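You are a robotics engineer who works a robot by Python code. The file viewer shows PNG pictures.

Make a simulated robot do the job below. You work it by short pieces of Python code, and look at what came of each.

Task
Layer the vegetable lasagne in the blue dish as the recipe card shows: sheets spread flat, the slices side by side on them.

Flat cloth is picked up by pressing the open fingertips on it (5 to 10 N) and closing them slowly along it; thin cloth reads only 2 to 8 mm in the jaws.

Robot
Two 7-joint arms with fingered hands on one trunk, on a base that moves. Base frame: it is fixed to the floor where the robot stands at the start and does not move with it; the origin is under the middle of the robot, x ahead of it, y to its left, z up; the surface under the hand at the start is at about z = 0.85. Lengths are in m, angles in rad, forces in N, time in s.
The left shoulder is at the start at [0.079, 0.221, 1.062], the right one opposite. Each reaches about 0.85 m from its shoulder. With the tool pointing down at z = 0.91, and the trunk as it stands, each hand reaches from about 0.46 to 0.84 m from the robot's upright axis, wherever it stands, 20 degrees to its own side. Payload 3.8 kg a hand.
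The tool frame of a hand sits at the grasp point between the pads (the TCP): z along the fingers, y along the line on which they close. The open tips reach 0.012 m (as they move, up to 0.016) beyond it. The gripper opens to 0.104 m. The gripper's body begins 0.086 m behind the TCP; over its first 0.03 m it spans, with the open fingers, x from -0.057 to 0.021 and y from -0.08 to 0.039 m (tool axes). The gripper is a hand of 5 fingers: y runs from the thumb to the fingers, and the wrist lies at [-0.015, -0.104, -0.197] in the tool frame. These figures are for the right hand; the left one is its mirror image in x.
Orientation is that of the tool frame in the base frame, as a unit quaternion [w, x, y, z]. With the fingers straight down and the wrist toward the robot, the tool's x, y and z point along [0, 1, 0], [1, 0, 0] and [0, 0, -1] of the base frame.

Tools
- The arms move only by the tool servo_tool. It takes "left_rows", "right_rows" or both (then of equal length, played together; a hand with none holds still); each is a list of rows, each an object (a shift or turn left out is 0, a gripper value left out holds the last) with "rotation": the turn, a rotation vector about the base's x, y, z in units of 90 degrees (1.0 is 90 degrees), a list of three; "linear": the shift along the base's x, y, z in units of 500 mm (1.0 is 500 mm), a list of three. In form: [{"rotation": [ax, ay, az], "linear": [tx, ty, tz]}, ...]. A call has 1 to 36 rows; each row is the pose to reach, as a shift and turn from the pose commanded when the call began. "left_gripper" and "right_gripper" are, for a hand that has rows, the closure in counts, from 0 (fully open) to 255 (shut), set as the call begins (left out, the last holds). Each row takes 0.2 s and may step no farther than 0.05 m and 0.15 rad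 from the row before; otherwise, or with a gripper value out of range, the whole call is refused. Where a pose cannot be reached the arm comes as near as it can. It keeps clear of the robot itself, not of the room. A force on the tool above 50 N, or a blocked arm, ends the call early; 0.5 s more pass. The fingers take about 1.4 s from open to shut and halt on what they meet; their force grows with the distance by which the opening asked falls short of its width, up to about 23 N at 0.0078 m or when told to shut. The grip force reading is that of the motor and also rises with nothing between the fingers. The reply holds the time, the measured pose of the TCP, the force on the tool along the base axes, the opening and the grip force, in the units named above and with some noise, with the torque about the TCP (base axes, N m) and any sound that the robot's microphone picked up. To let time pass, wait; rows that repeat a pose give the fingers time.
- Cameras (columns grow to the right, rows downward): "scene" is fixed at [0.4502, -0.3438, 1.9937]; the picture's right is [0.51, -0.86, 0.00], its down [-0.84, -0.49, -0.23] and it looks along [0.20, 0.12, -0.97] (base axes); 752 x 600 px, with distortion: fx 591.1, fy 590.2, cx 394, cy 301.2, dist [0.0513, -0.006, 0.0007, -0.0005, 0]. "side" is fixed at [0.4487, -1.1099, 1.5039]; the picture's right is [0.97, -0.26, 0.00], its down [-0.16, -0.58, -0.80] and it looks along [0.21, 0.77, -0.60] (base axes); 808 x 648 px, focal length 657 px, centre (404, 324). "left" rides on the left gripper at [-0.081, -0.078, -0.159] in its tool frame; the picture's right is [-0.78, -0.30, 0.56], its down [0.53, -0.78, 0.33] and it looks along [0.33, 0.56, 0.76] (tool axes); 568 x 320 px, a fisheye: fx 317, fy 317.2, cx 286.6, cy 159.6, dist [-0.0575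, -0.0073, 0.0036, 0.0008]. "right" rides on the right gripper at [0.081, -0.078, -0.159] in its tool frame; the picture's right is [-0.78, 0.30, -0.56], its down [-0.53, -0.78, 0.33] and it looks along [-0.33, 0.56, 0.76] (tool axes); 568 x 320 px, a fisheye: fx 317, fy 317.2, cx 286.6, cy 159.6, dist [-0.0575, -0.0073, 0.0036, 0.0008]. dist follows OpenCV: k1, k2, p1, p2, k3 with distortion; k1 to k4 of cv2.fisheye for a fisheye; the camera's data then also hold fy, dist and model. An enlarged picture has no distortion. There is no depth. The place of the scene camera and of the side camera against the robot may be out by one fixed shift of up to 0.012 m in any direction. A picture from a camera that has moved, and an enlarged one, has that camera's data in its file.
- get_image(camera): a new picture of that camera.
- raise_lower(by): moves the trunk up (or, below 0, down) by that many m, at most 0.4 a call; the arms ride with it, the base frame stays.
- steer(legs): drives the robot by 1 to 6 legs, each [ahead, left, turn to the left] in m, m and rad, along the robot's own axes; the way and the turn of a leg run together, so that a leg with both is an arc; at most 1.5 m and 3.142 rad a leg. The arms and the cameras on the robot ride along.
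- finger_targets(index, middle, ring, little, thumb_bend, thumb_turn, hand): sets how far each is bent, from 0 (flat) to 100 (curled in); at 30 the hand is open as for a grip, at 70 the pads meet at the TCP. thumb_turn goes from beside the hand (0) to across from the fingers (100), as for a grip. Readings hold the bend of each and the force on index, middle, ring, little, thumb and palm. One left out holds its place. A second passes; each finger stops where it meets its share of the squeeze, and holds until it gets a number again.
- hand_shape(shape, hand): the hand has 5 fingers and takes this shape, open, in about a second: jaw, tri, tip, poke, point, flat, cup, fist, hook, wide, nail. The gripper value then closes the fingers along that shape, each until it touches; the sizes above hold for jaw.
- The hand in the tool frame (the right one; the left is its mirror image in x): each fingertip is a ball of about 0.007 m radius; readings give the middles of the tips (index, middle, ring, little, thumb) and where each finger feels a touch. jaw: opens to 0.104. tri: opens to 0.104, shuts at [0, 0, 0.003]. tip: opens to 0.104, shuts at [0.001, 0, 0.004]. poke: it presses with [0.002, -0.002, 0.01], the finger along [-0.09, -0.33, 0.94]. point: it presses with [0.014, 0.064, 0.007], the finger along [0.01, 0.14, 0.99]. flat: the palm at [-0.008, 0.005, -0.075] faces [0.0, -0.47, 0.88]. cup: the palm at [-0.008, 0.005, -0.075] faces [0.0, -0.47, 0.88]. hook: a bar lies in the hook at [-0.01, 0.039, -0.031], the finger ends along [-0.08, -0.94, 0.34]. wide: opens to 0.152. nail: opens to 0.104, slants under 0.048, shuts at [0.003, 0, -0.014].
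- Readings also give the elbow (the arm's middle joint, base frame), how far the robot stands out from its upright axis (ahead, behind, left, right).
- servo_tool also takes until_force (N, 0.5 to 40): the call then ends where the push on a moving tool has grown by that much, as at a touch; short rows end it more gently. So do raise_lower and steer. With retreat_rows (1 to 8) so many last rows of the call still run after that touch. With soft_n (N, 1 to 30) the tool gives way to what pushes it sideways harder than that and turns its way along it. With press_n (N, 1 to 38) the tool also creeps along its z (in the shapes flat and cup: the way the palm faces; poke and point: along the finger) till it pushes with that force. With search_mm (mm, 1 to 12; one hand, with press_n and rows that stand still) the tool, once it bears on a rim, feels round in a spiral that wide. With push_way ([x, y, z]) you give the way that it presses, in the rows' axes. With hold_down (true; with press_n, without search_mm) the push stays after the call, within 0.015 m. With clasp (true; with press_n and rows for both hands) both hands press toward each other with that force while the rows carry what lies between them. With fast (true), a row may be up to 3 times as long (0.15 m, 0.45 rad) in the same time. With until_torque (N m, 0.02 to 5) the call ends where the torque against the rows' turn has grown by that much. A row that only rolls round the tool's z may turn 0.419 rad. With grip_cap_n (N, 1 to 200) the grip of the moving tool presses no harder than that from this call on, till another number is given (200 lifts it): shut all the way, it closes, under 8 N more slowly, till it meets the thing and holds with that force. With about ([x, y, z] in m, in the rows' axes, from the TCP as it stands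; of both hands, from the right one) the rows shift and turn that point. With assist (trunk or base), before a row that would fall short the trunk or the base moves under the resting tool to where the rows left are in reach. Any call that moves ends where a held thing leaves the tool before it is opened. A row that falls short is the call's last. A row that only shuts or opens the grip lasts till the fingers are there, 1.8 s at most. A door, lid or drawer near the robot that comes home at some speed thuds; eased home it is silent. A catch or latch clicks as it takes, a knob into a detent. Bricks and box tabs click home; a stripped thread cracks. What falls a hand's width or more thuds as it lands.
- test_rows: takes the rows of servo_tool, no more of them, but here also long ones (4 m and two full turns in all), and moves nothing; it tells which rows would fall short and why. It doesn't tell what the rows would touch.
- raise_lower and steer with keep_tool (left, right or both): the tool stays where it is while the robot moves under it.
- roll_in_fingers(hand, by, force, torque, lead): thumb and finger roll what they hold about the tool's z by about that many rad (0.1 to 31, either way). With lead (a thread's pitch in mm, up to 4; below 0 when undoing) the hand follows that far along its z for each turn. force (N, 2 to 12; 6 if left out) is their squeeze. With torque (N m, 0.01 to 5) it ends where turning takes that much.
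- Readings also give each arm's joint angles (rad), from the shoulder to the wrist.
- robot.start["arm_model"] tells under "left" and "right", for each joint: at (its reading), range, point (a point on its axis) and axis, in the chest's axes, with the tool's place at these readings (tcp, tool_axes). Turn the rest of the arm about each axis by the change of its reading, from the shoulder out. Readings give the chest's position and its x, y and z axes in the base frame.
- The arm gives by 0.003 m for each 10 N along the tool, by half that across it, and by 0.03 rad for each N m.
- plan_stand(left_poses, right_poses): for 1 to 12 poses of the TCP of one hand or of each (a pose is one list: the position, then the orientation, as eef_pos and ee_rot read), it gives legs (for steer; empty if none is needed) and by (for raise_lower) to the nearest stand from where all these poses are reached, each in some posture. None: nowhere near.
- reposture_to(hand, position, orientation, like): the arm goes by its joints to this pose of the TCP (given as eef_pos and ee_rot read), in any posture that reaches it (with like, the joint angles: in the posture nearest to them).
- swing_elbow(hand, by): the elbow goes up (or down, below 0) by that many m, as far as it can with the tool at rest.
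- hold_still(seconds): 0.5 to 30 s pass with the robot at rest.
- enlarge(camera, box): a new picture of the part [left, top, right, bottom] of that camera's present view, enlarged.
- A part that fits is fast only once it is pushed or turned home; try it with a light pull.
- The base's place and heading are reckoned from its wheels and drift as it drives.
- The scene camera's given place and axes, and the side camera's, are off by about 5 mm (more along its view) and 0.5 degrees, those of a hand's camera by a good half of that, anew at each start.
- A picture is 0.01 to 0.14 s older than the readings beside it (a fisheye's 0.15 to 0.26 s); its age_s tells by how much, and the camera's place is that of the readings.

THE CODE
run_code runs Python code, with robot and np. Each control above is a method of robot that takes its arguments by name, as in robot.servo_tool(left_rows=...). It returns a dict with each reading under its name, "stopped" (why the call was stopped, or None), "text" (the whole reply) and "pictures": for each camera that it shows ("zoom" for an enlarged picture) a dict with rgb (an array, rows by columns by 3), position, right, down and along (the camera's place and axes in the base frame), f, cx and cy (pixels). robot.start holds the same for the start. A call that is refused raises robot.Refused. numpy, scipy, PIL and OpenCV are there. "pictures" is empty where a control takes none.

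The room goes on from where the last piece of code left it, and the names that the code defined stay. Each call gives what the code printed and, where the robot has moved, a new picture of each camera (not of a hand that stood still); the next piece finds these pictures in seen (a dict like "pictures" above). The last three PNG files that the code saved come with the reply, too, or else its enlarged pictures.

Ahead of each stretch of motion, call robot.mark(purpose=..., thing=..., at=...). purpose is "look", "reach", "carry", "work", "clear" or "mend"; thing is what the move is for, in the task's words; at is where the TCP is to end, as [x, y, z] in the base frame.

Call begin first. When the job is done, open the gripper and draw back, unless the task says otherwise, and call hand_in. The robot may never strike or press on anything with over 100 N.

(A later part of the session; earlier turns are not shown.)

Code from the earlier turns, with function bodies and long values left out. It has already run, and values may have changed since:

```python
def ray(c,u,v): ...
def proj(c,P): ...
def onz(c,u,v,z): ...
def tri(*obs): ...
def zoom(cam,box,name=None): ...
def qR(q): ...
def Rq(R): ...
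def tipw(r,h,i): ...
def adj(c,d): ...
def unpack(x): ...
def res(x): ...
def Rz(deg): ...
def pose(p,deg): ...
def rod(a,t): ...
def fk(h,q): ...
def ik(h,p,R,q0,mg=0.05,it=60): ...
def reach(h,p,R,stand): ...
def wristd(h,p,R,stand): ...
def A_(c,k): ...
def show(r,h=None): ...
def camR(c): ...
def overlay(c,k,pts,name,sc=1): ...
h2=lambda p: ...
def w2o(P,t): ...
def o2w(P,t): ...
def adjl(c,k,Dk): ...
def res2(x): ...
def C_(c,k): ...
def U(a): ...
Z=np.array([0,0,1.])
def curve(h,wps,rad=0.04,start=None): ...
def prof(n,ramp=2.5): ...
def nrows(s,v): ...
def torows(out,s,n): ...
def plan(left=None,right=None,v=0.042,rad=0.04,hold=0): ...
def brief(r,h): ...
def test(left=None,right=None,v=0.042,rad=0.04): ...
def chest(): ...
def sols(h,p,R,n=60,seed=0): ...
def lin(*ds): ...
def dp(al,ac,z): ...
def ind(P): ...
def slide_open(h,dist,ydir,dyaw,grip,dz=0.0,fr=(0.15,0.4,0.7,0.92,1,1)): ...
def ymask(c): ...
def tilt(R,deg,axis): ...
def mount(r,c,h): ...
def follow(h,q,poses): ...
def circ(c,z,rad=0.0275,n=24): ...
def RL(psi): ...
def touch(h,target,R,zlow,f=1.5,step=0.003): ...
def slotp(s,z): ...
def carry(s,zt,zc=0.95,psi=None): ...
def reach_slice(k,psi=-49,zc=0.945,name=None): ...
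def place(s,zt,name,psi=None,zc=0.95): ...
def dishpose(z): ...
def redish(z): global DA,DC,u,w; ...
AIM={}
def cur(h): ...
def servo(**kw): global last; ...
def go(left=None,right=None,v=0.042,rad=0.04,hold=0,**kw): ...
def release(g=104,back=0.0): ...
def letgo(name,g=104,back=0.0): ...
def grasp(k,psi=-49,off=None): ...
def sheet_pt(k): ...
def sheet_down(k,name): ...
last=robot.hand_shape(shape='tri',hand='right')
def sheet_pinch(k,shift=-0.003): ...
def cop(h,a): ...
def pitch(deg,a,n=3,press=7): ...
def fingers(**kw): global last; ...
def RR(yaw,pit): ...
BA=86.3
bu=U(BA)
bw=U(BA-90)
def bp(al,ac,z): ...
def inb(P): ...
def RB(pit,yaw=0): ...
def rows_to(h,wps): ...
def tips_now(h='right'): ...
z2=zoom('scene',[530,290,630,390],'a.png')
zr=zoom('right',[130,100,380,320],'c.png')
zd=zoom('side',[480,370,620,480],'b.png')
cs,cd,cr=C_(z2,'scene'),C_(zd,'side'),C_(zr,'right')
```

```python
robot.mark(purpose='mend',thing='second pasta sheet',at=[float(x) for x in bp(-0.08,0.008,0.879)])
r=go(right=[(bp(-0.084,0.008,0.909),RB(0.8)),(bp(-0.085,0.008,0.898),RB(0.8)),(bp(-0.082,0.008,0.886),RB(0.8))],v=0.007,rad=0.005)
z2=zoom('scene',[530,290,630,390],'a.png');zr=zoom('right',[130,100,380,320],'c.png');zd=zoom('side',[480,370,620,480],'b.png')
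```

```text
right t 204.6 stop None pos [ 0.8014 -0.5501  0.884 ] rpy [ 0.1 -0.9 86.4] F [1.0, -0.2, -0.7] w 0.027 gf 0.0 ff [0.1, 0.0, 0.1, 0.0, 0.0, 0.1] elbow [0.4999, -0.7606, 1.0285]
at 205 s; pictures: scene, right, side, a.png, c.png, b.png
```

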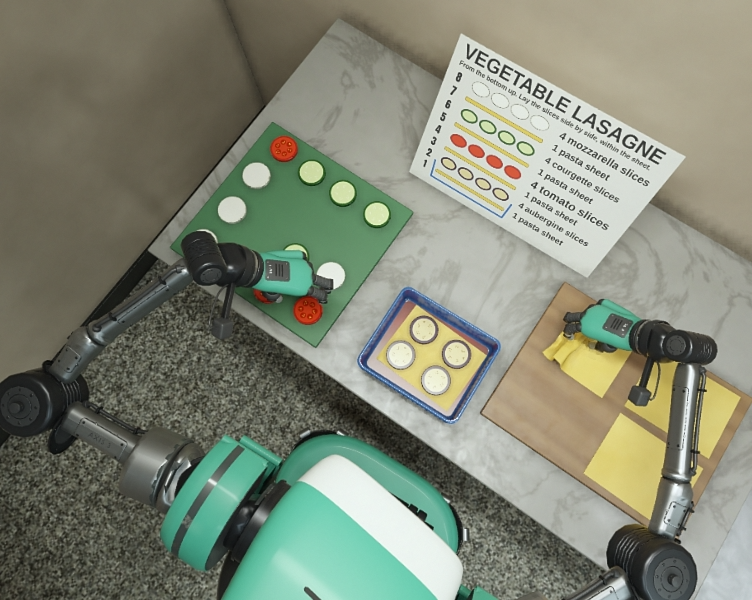

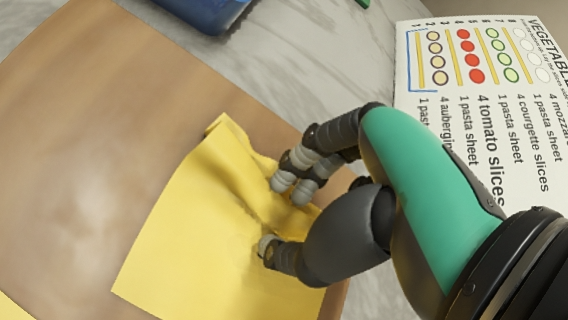

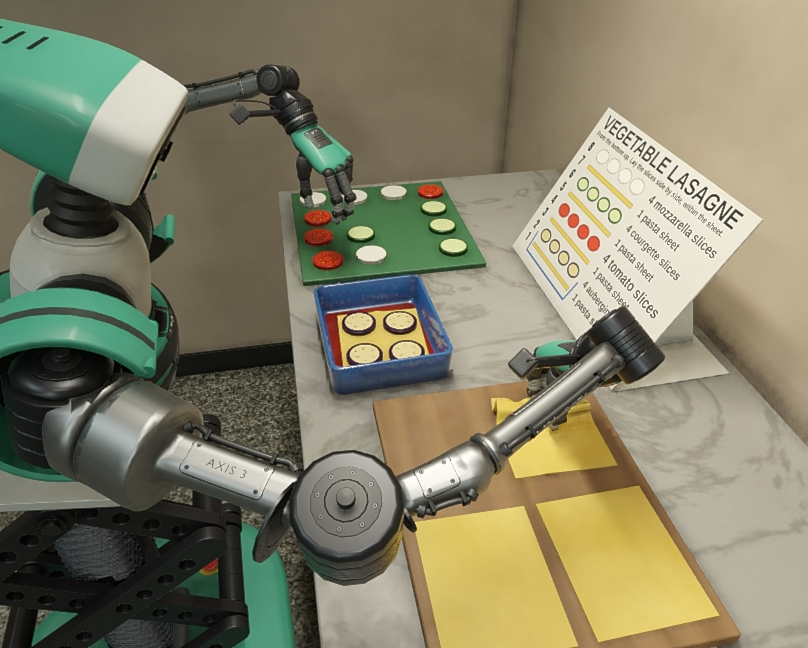

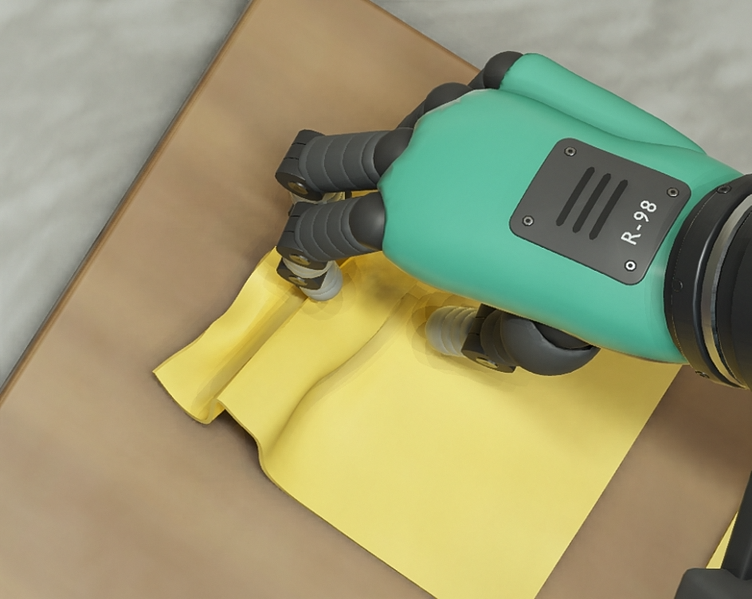

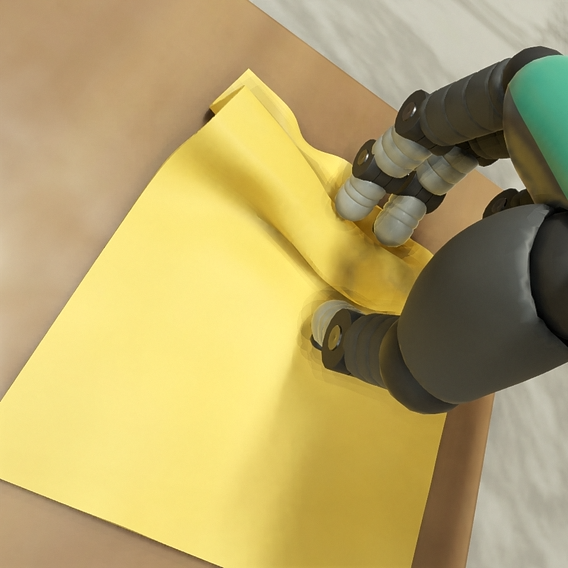

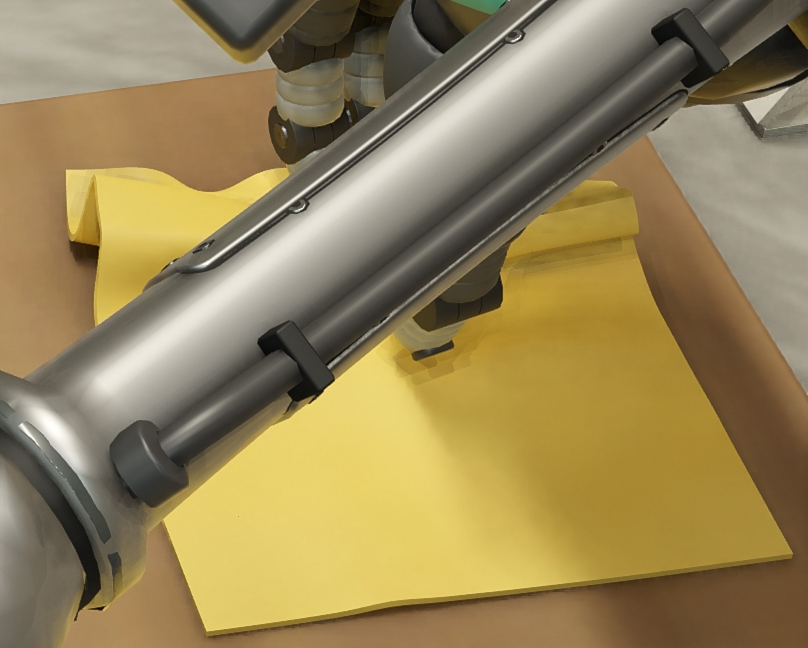

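```python
wp=[(bp(-0.087,0.008,0.8865),RB(0)),(bp(-0.093,0.008,0.8865),RB(-0.5)),(bp(-0.098,0.008,0.885),RB(-0.5)),(bp(-0.101,0.008,0.882),RB(-0.5)),(bp(-0.101,0.008,0.879),RB(-0.5)),(bp(-0.101,0.008,0.877),RB(-0.5)),(bp(-0.101,0.008,0.875),RB(-0.5))]
r=servo(right_rows=rows_to('right',wp),until_force=3)
print(r['right_fingertips'],r['right_wrist_torque'],[inb(tipw(last,'right',i)).round(4) for i in (0,1,4)])
z2=zoom('scene',[530,290,630,390],'a.png');zr=zoom('right',[130,100,380,320],'c.png');zd=zoom('side',[480,370,620,480],'b.png')
```

```text
right t 206.5 stop stopped in row 7 (right hand): the force on the tool changed by as much as was asked; the commanded pose now lies on the row's line, as far along as the tool got pos [ 0.8005 -0.5674  0.8815] rpy [-0.   0.3 86.3] F [-0.9, 1.6, 1.7] w 0.0269 gf 0.0 ff [0.0, 0.1, 0.0, 0.0, 0.1, 0.0] elbow [0.4953, -0.7629, 1.0345]
[[0.0082, 0.0208, 0.0035], [-0.0091, 0.0211, 0.0043], [-0.0251, -0.0071, -0.055], [-0.036, -0.0078, -0.0621], [0.0001, -0.0225, 0.0034]] [0.06, 0.01, -0.03] [array([-0.0786, -0.0013,  0.8779]), array([-0.0783,  0.016 ,  0.8771]), array([-0.1219,  0.0068,  0.8782])]
at 206 s; pictures: scene, right, side, a.png, c.png, b.png
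```

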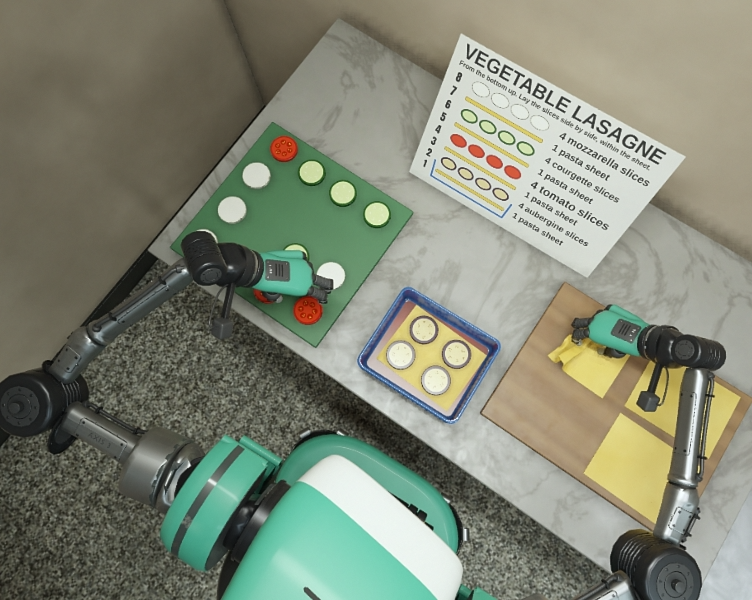

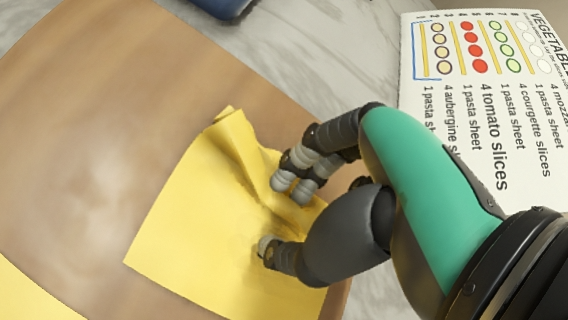

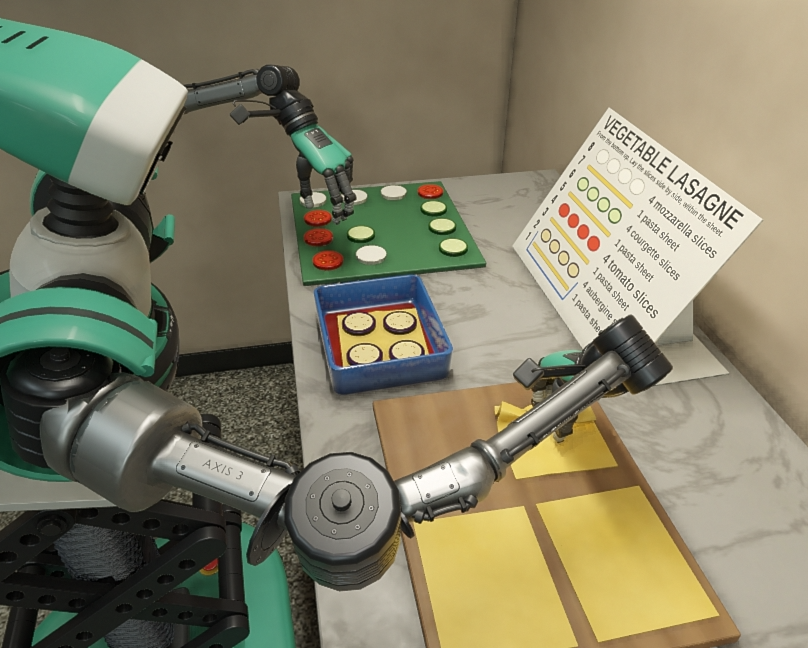

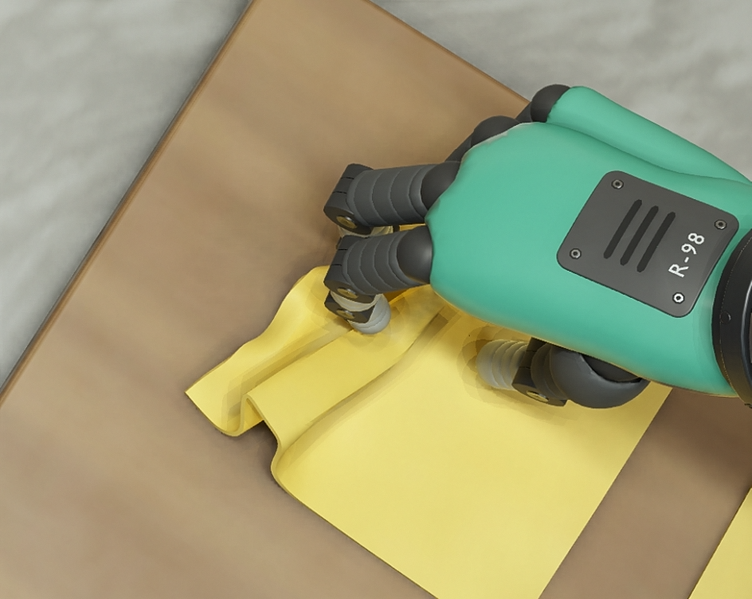

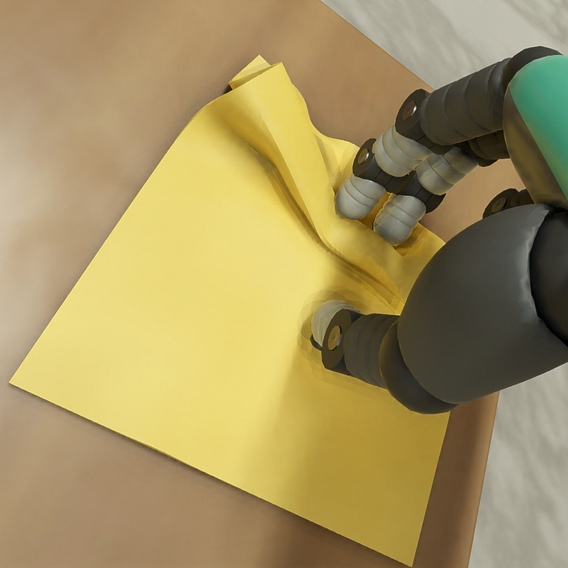

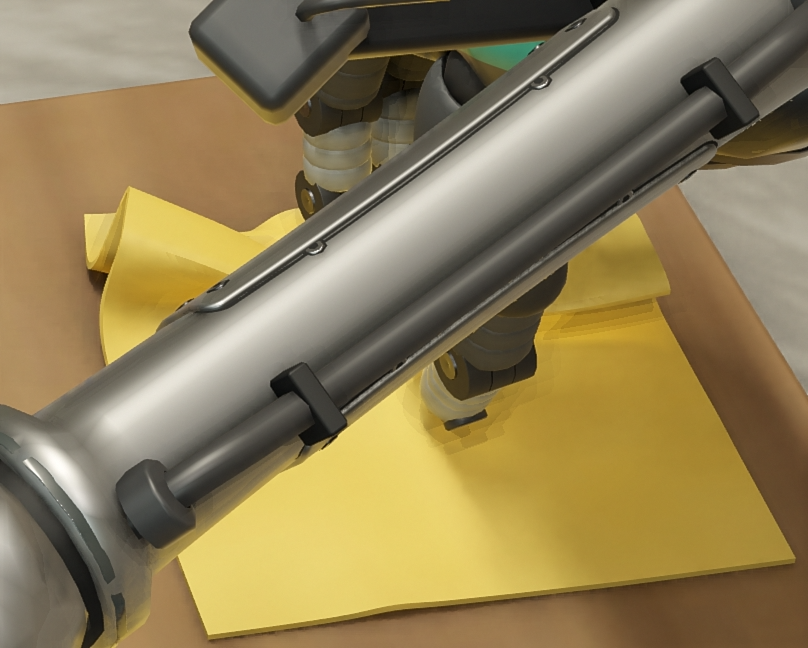

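```python
AIM.pop('right',None)
def drag_rows(d,pit_from,pit_to,fr,fp):
    return [{'linear':[float(x) for x in d*f/0.5],'rotation':[float(x) for x in bw*(pit_to-pit_from)*g/90]} for f,g in zip(fr,fp)]
ab=bu*0.021-Z*0.004
robot.mark(purpose='mend',thing='second pasta sheet',at=[float(x) for x in bp(-0.035,0.008,0.883)])
r=servo(right_rows=drag_rows(bu*0.062,-0.3,-10,[0.02,0.1,0.22,0.36,0.5,0.64,0.78,0.9,0.98,1],[0.3,0.6,0.85,1,1,1,1,1,1,1]),press_n=3,push_way=[0,0,-1],about=[float(x) for x in ab])
print(r['right_fingertips'],r['right_wrist_torque'],[inb(tipw(last,'right',i)).round(4) for i in (0,1,4)])
z2=zoom('scene',[515,275,635,395],'a.png');zr=zoom('right',[110,100,380,320],'c.png');zd=zoom('side',[470,360,620,480],'b.png')
```

```text
right t 209.0 stop None pos [ 0.8044 -0.5065  0.8822] rpy [-0.1  9.8 86.3] F [0.9, -1.0, 3.7] w 0.0267 gf 0.0 ff [0.0, 0.0, 0.1, 0.1, 0.0, 0.0] elbow [0.5248, -0.7212, 1.0413]
[[0.0095, 0.0204, 0.0035], [-0.0091, 0.0211, 0.0043], [-0.0251, -0.0071, -0.055], [-0.036, -0.0078, -0.0621], [0.0001, -0.0225, 0.0034]] [0.07, -0.01, 0.0] [array([-0.0189, -0.0026,  0.8753]), array([-0.0183,  0.016 ,  0.8744]), array([-0.0611,  0.0068,  0.8827])]
at 209 s; pictures: scene, right, side, a.png, c.png, b.png
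```

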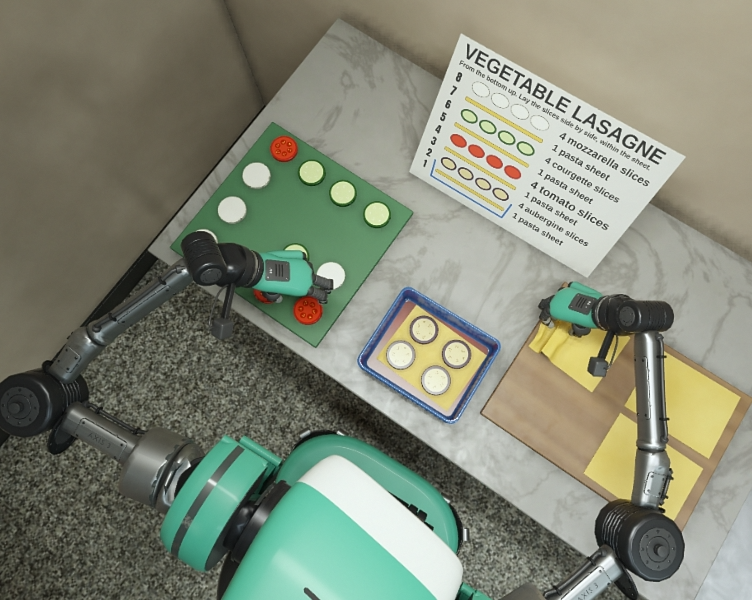

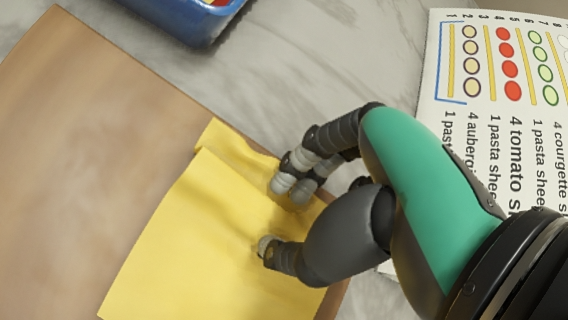

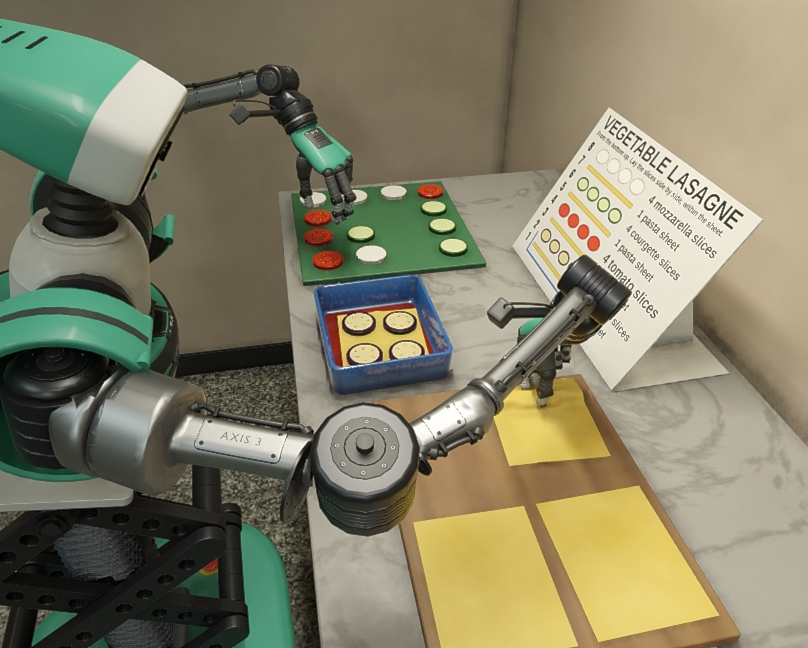

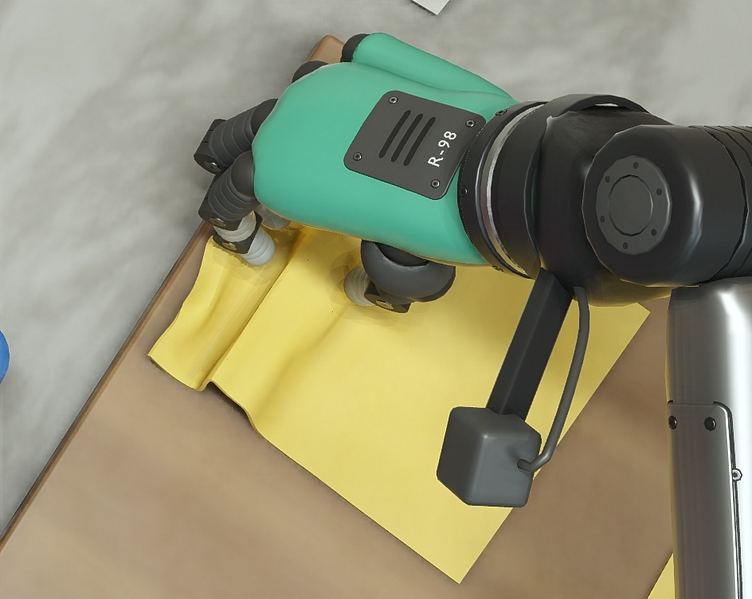

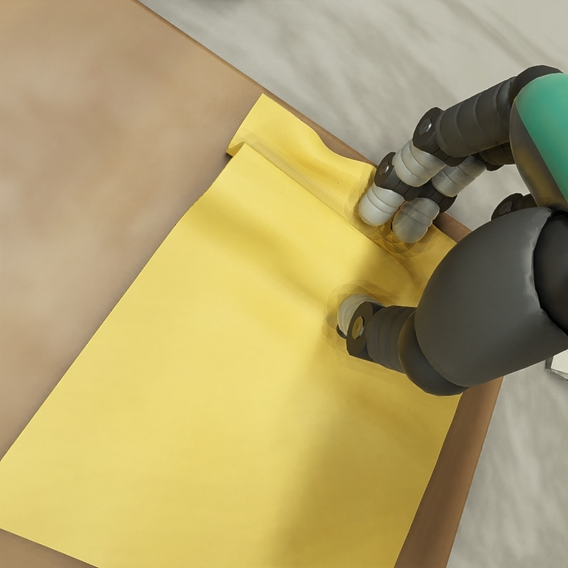

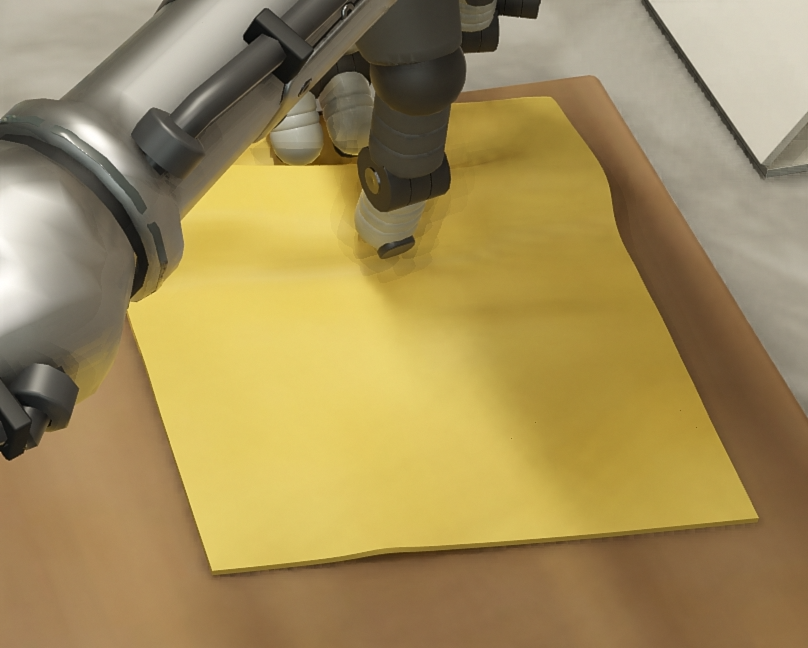

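```python
cs,cd,cr=C_(z2,'scene'),C_(zd,'side'),C_(zr,'right')
for n,o in dict(sn=[(cs,148,355),(cr,262,94)],crest=[(cs,210,379),(cr,243,143)],valley=[(cs,198,390),(cr,228,152)],foot=[(cs,252,424),(cr,192,207)],nb=[(cs,459,583),(cd,213,572)],fb=[(cs,649,312),(cd,758,518)]).items():
    P,e=tri(*o);print(n,inb(P).round(4),e)
print('far short corner',[inb(onz(cd,553,97,z)).round(4) for z in (0.869,0.874)])
for uv in [(180,318),(195,280),(208,245)]: print([inb(onz(cs,*uv,z)).round(4) for z in (0.869,0.875)])
print('board edge',[inb(onz(cs,*uv,0.8667)).round(4) for uv in [(100,393),(200,230),(328,36)]],[inb(onz(cr,*uv,0.8667)).round(4) for uv in [(135,0),(375,160),(470,228)]])
print(robot.start['arm_model']['right'] if 0 else [j['range'] for j in robot.start['arm_model']['right']['joints']] if 'joints' in robot.start['arm_model']['right'] else robot.start['arm_model']['right'])
print(last['right_joint angles'])
for pit in (-25,-35,-45,-55):
    print(pit,robot.test_rows(right_rows=rows_to('right',[(bp(0.0,0.005,0.90),RB(pit/2)),(bp(0.005,0.005,0.868),RB(pit))]))['text'])
```

```text
sn [-0.0065 -0.0609  0.8796] [0.0011, 0.0011]
crest [-0.0294 -0.0583  0.8895] [0.001, 0.001]
valley [-0.0296 -0.0597  0.8732] [0.0014, 0.0014]
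foot [-0.0528 -0.06    0.8754] [0.0013, 0.0013]
nb [-0.1491 -0.067   0.8691] [0.0001, 0.0001]
fb [-0.1576  0.0636  0.8692] [0.0001, 0.0001]
far short corner [array([-0.0086,  0.0747,  0.869 ]), array([-0.0138,  0.0717,  0.874 ])]
[array([-0.0105, -0.04  ,  0.869 ]), array([-0.0099, -0.0417,  0.875 ])]
[array([-0.0076, -0.0241,  0.869 ]), array([-0.007 , -0.0259,  0.875 ])]
[array([-0.0046, -0.0095,  0.869 ]), array([-0.004 , -0.0114,  0.875 ])]
board edge [array([-0.0006, -0.0814,  0.8667]), array([ 0.0008, -0.0055,  0.8667]), array([-0.0004,  0.0896,  0.8667])] [array([ 0.0022, -0.1123,  0.8667]), array([ 0.0044, -0.0054,  0.8667]), array([0.0035, 0.0506, 0.8667])]
{'at': [0.32847, 2.03593, 0.54856, 1.81706, 1.93627, -1.41895, 0.46653], 'range': [[-1.15192, 2.96706], [-0.40143, 2.56563], [-2.56563, 2.56563], [0.03491, 2.51327], [-2.86234, 2.86234], [-2.00713, 2.00713], [-3.00197, 3.00197]], 'point': [[0.0396, -0.152, 0.0002], [0.0396, -0.221, 0.0002], [0.0269, -0.2993, 0.0374], [0.0168, -0.4751, 0.1454], [0.0879, -0.4524, 0.2248], [0.2379, -0.3532, 0.3567], [0.2807, -0.3532, 0.3222]], 'axis': [[0.0, -1.0, 0.0001], [-0.9464, 0.0, -0.3229], [-0.1449, -0.8937, 0.4246], [-0.7398, 0.3828, 0.5533], [0.6725, 0.4448, 0.5915], [0.2828, -0.8931, 0.3499], [0.7777, 0.0, -0.6286]], 'slides': [False, False, False, False, False, False, False], 'tcp': [0.3871, -0.3382, 0.1908], 'tool_axes': [[-0.0001, 1.0, -0.0002], [0.9701, 0.0001, 0.2428], [0.2428, -0.0001, -0.9701]]}
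[1.674, 0.552, -1.251, 1.141, 1.745, -1.466, -0.941]
-25 every row is in reach
right fingertips at the last pose, as now bent (base frame): [[0.798, -0.446, 0.855], [0.816, -0.446, 0.854], [0.832, -0.447, 0.92], [0.843, -0.446, 0.926], [0.804, -0.484, 0.874]]
-35 every row is in reach
right fingertips at the last pose, as now bent (base frame): [[0.798, -0.448, 0.852], [0.816, -0.449, 0.852], [0.832, -0.439, 0.916], [0.844, -0.436, 0.922], [0.804, -0.483, 0.877]]
-45 every row is in reach
right fingertips at the last pose, as now bent (base frame): [[0.797, -0.451, 0.85], [0.815, -0.452, 0.849], [0.833, -0.43, 0.911], [0.844, -0.427, 0.916], [0.805, -0.481, 0.881]]
-55 every row is in reach
right fingertips at the last pose, as now bent (base frame): [[0.797, -0.454, 0.848], [0.815, -0.455, 0.847], [0.833, -0.423, 0.904], [0.845, -0.419, 0.909], [0.805, -0.478, 0.883]]
at 209 s; pictures: scene, side
```

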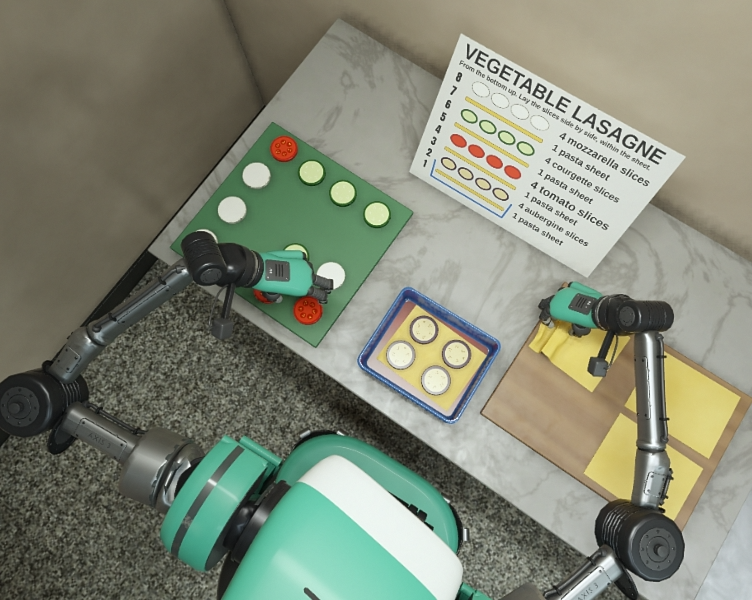

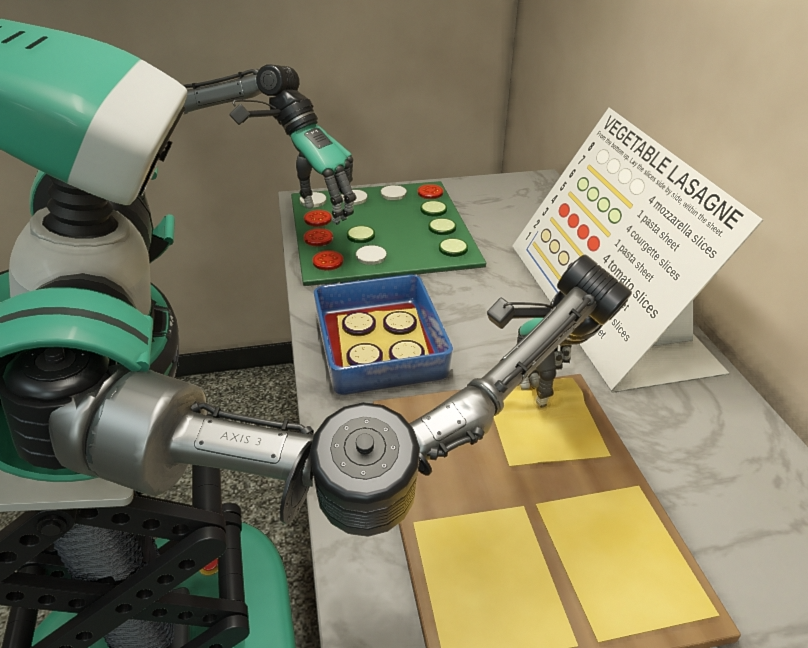

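```python
AIM.pop('right',None)
r=servo(right_rows=drag_rows(bu*0.0,-10,0.6,[0,0,0,0,0],[0.4,0.8,1,1,1]),press_n=7,push_way=[0,0,-1],about=[float(x) for x in (bu*0.02-Z*0.0075)])
print(r['right_fingertips'],r['right_wrist_torque'],cop('right',BA),[inb(tipw(last,'right',i)).round(4) for i in (0,1,4)],r['right_bend'])
```

```text
right t 210.6 stop None pos [ 0.8054 -0.506   0.879 ] rpy [ 0.  -0.6 86.3] F [0.6, -1.2, 7.4] w 0.0275 gf 0.1 ff [0.0, 0.0, 0.1, 0.1, 0.0, 0.0] elbow [0.5099, -0.7359, 1.0262]
[[0.0092, 0.0209, 0.0039], [-0.0073, 0.0222, 0.005], [-0.0251, -0.0071, -0.055], [-0.036, -0.0078, -0.0621], [0.0001, -0.0225, 0.0034]] [-0.1, 0.04, 0.03] -0.012111659625758511 [array([-0.0169, -0.0014,  0.8753]), array([-0.0156,  0.0151,  0.8742]), array([-0.0603,  0.0078,  0.8754])] [59.0, 59.0, 95.0, 96.0, 59.0, 100.0]
at 211 s; pictures: scene, right, side
```

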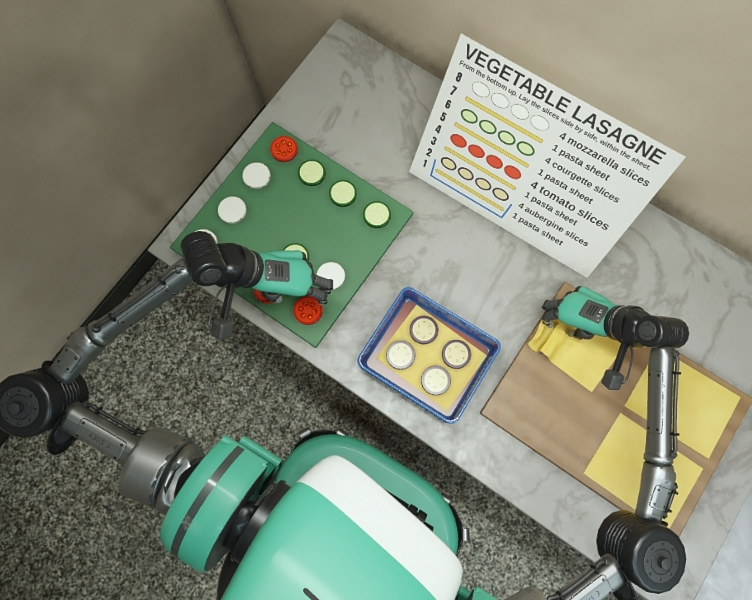

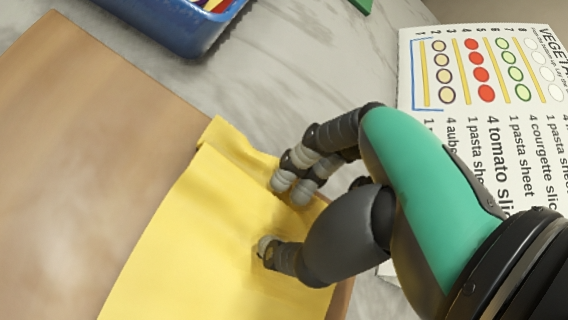

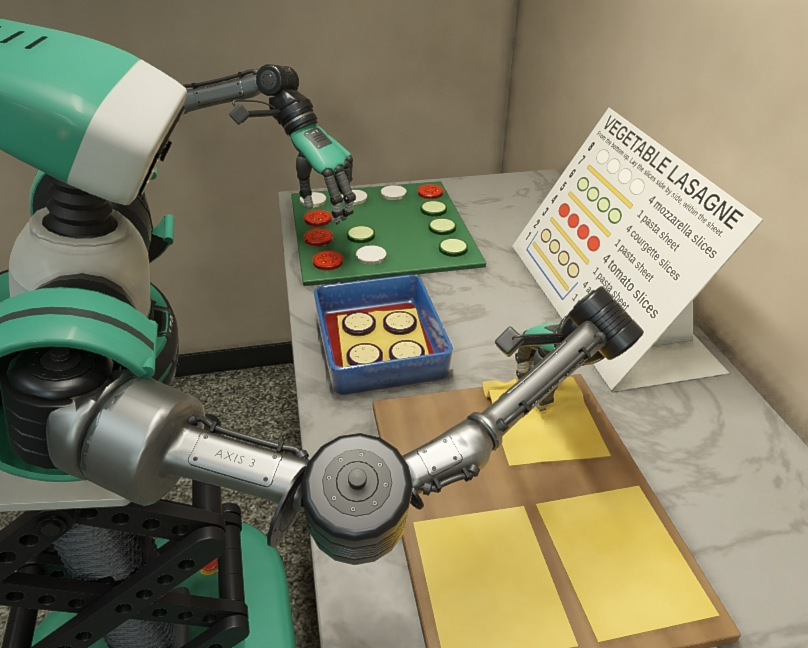

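```python
r=fingers(index=49,middle=49,thumb_bend=59)
print([inb(tipw(last,'right',i)).round(4) for i in (0,1,4)])
```

```text
right t 211.5 stop None pos [ 0.8055 -0.5059  0.8788] rpy [ 0.  -0.5 86.3] F [-0.8, -1.0, 5.6] w 0.041 gf 0.1 ff [0.1, 0.1, 0.0, 0.0, 0.0, 0.1] elbow [0.5099, -0.7359, 1.0262]
[[0.0056, 0.0338, 0.0041], [-0.0114, 0.0325, 0.0043], [-0.0251, -0.0071, -0.055], [-0.036, -0.0078, -0.0621], [0.0001, -0.0225, 0.0034]] [-0.13, 0.02, 0.0] [50.0, 50.0, 95.0, 96.0, 58.0, 100.0]
[array([-0.0039,  0.0023,  0.875 ]), array([-0.0052,  0.0193,  0.8748]), array([-0.0602,  0.0079,  0.8752])]
at 212 s; pictures: scene, right, side
```

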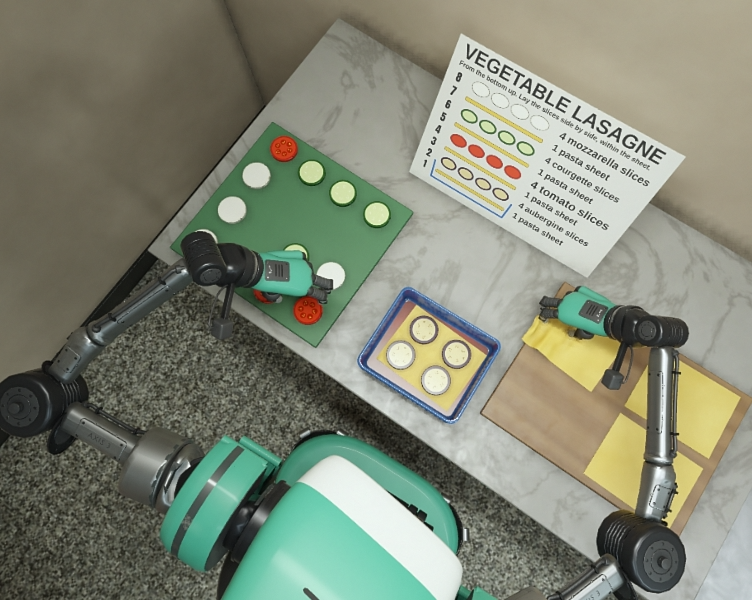

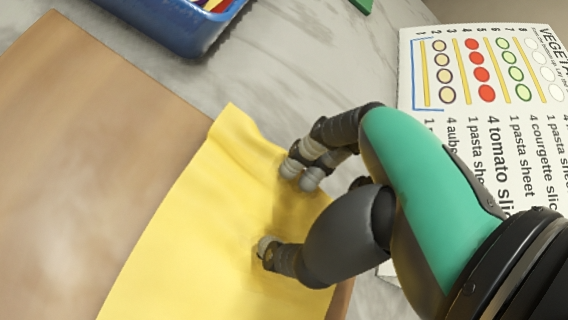

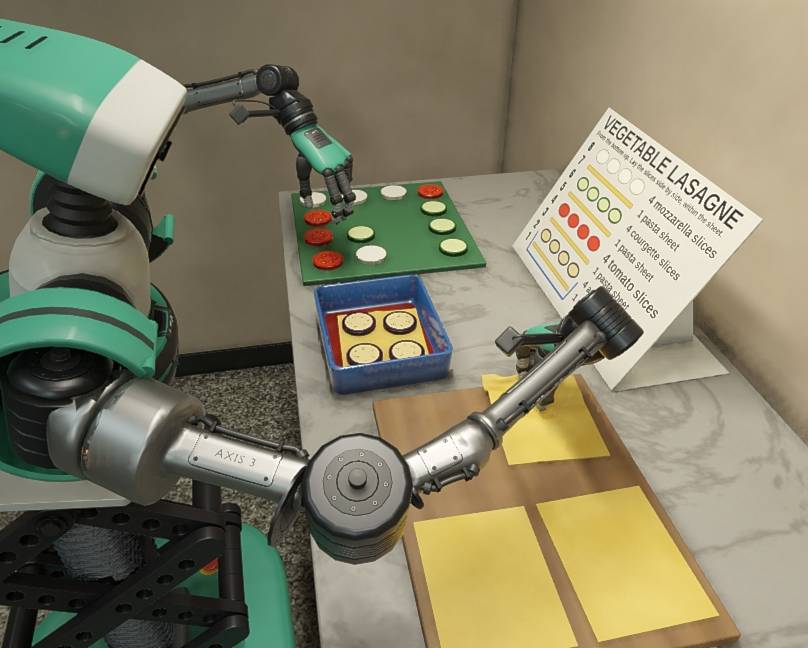

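```python
print([inb(x).round(4) for x in tips_now()[[0,1,4]]])
z2=zoom('scene',[510,270,630,390],'a.png');zl=zoom('left',[220,0,320,50],'c.png');zd=zoom('side',[470,360,620,480],'b.png')
```

```text
[array([-0.0062,  0.0014,  0.872 ]), array([-0.0061,  0.0184,  0.872 ]), array([-0.0609,  0.0069,  0.873 ])]
at 212 s; pictures: scene, side, a.png, c.png, b.png
```

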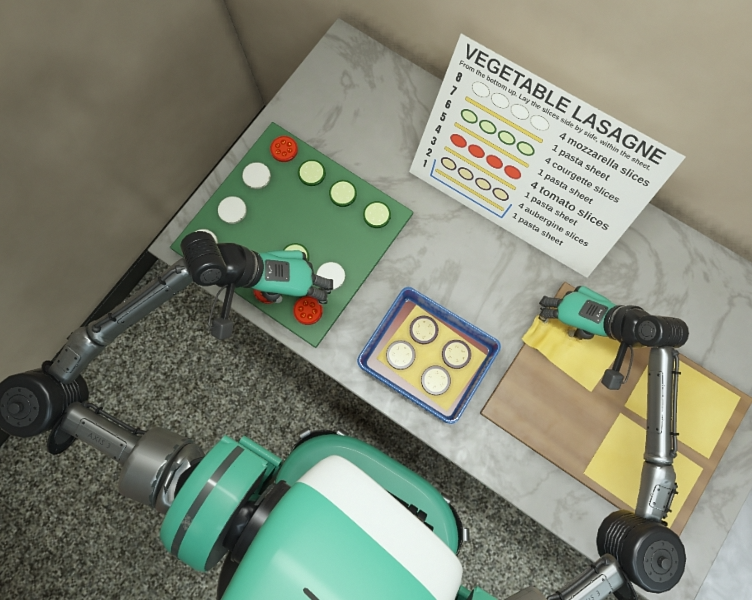

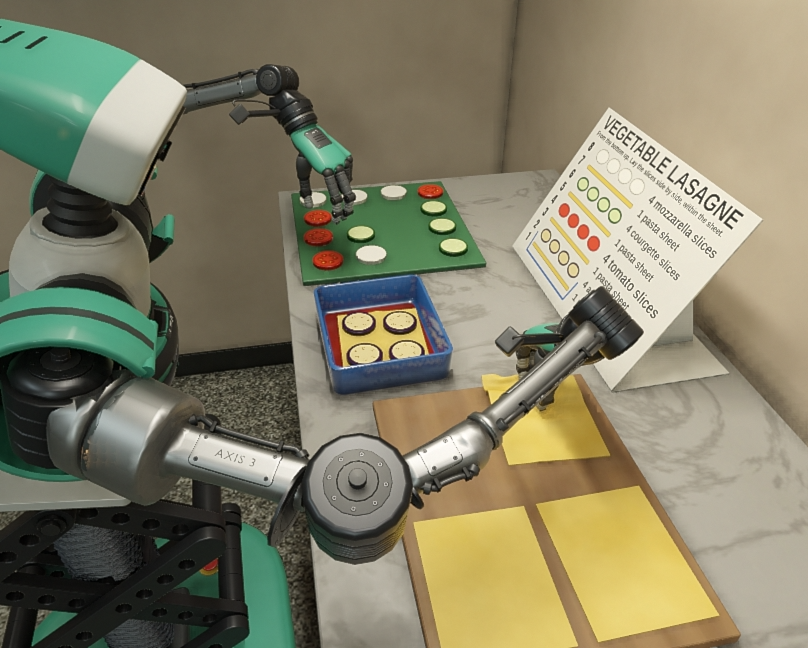

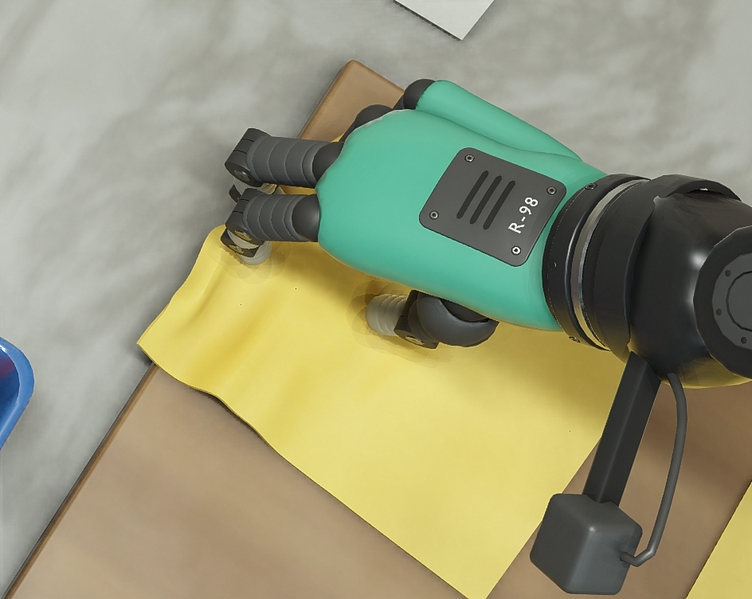

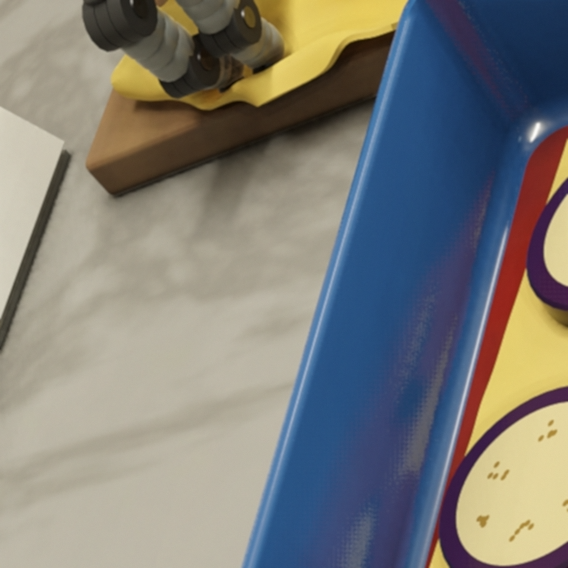

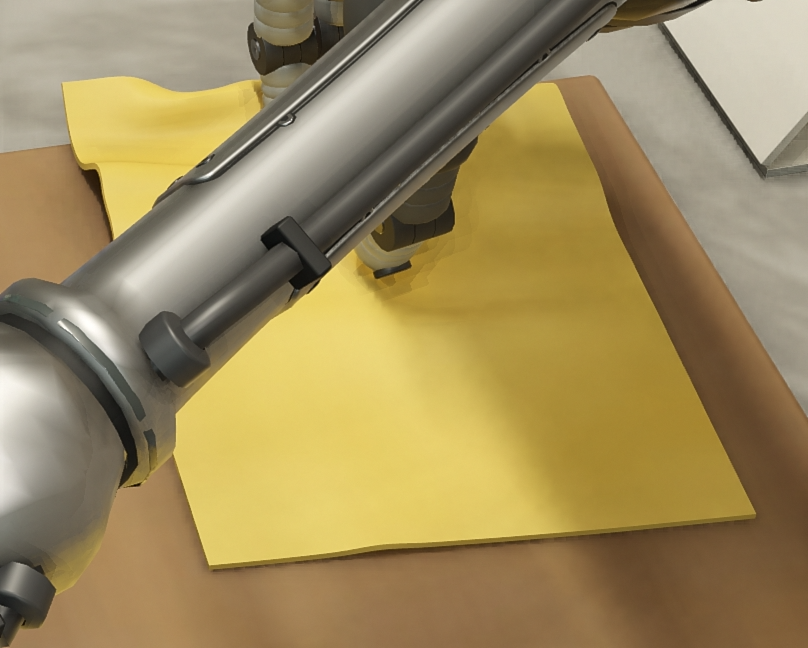

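```python
AIM.pop('right',None)
r=servo(right_rows=drag_rows(bu*0.017,0.6,6,[0,0.2,0.55,0.85,1],[0.7,1,1,1,1]),press_n=3,push_way=[0,0,-1],about=[float(x) for x in (-bu*0.0225-Z*0.0035)])
print([inb(tipw(last,'right',i)).round(4) for i in (0,1,4)])
z2=zoom('scene',[500,270,620,390],'a.png');zl=zoom('left',[220,0,320,50],'c.png');zd=zoom('side',[470,350,620,470],'b.png')
```

```text
right t 212.9 stop None pos [ 0.8051 -0.4917  0.8822] rpy [-0.1 -5.5 86.3] F [-0.9, -1.3, 1.4] w 0.0441 gf 0.1 ff [0.1, 0.0, 0.0, 0.0, 0.0, 0.0] elbow [0.512, -0.7392, 1.0126]
[array([0.0104, 0.0004, 0.8815]), array([0.0116, 0.0175, 0.8817]), array([-0.0476,  0.0067,  0.8764])]
at 213 s; pictures: scene, right, side, a.png, c.png, b.png
```

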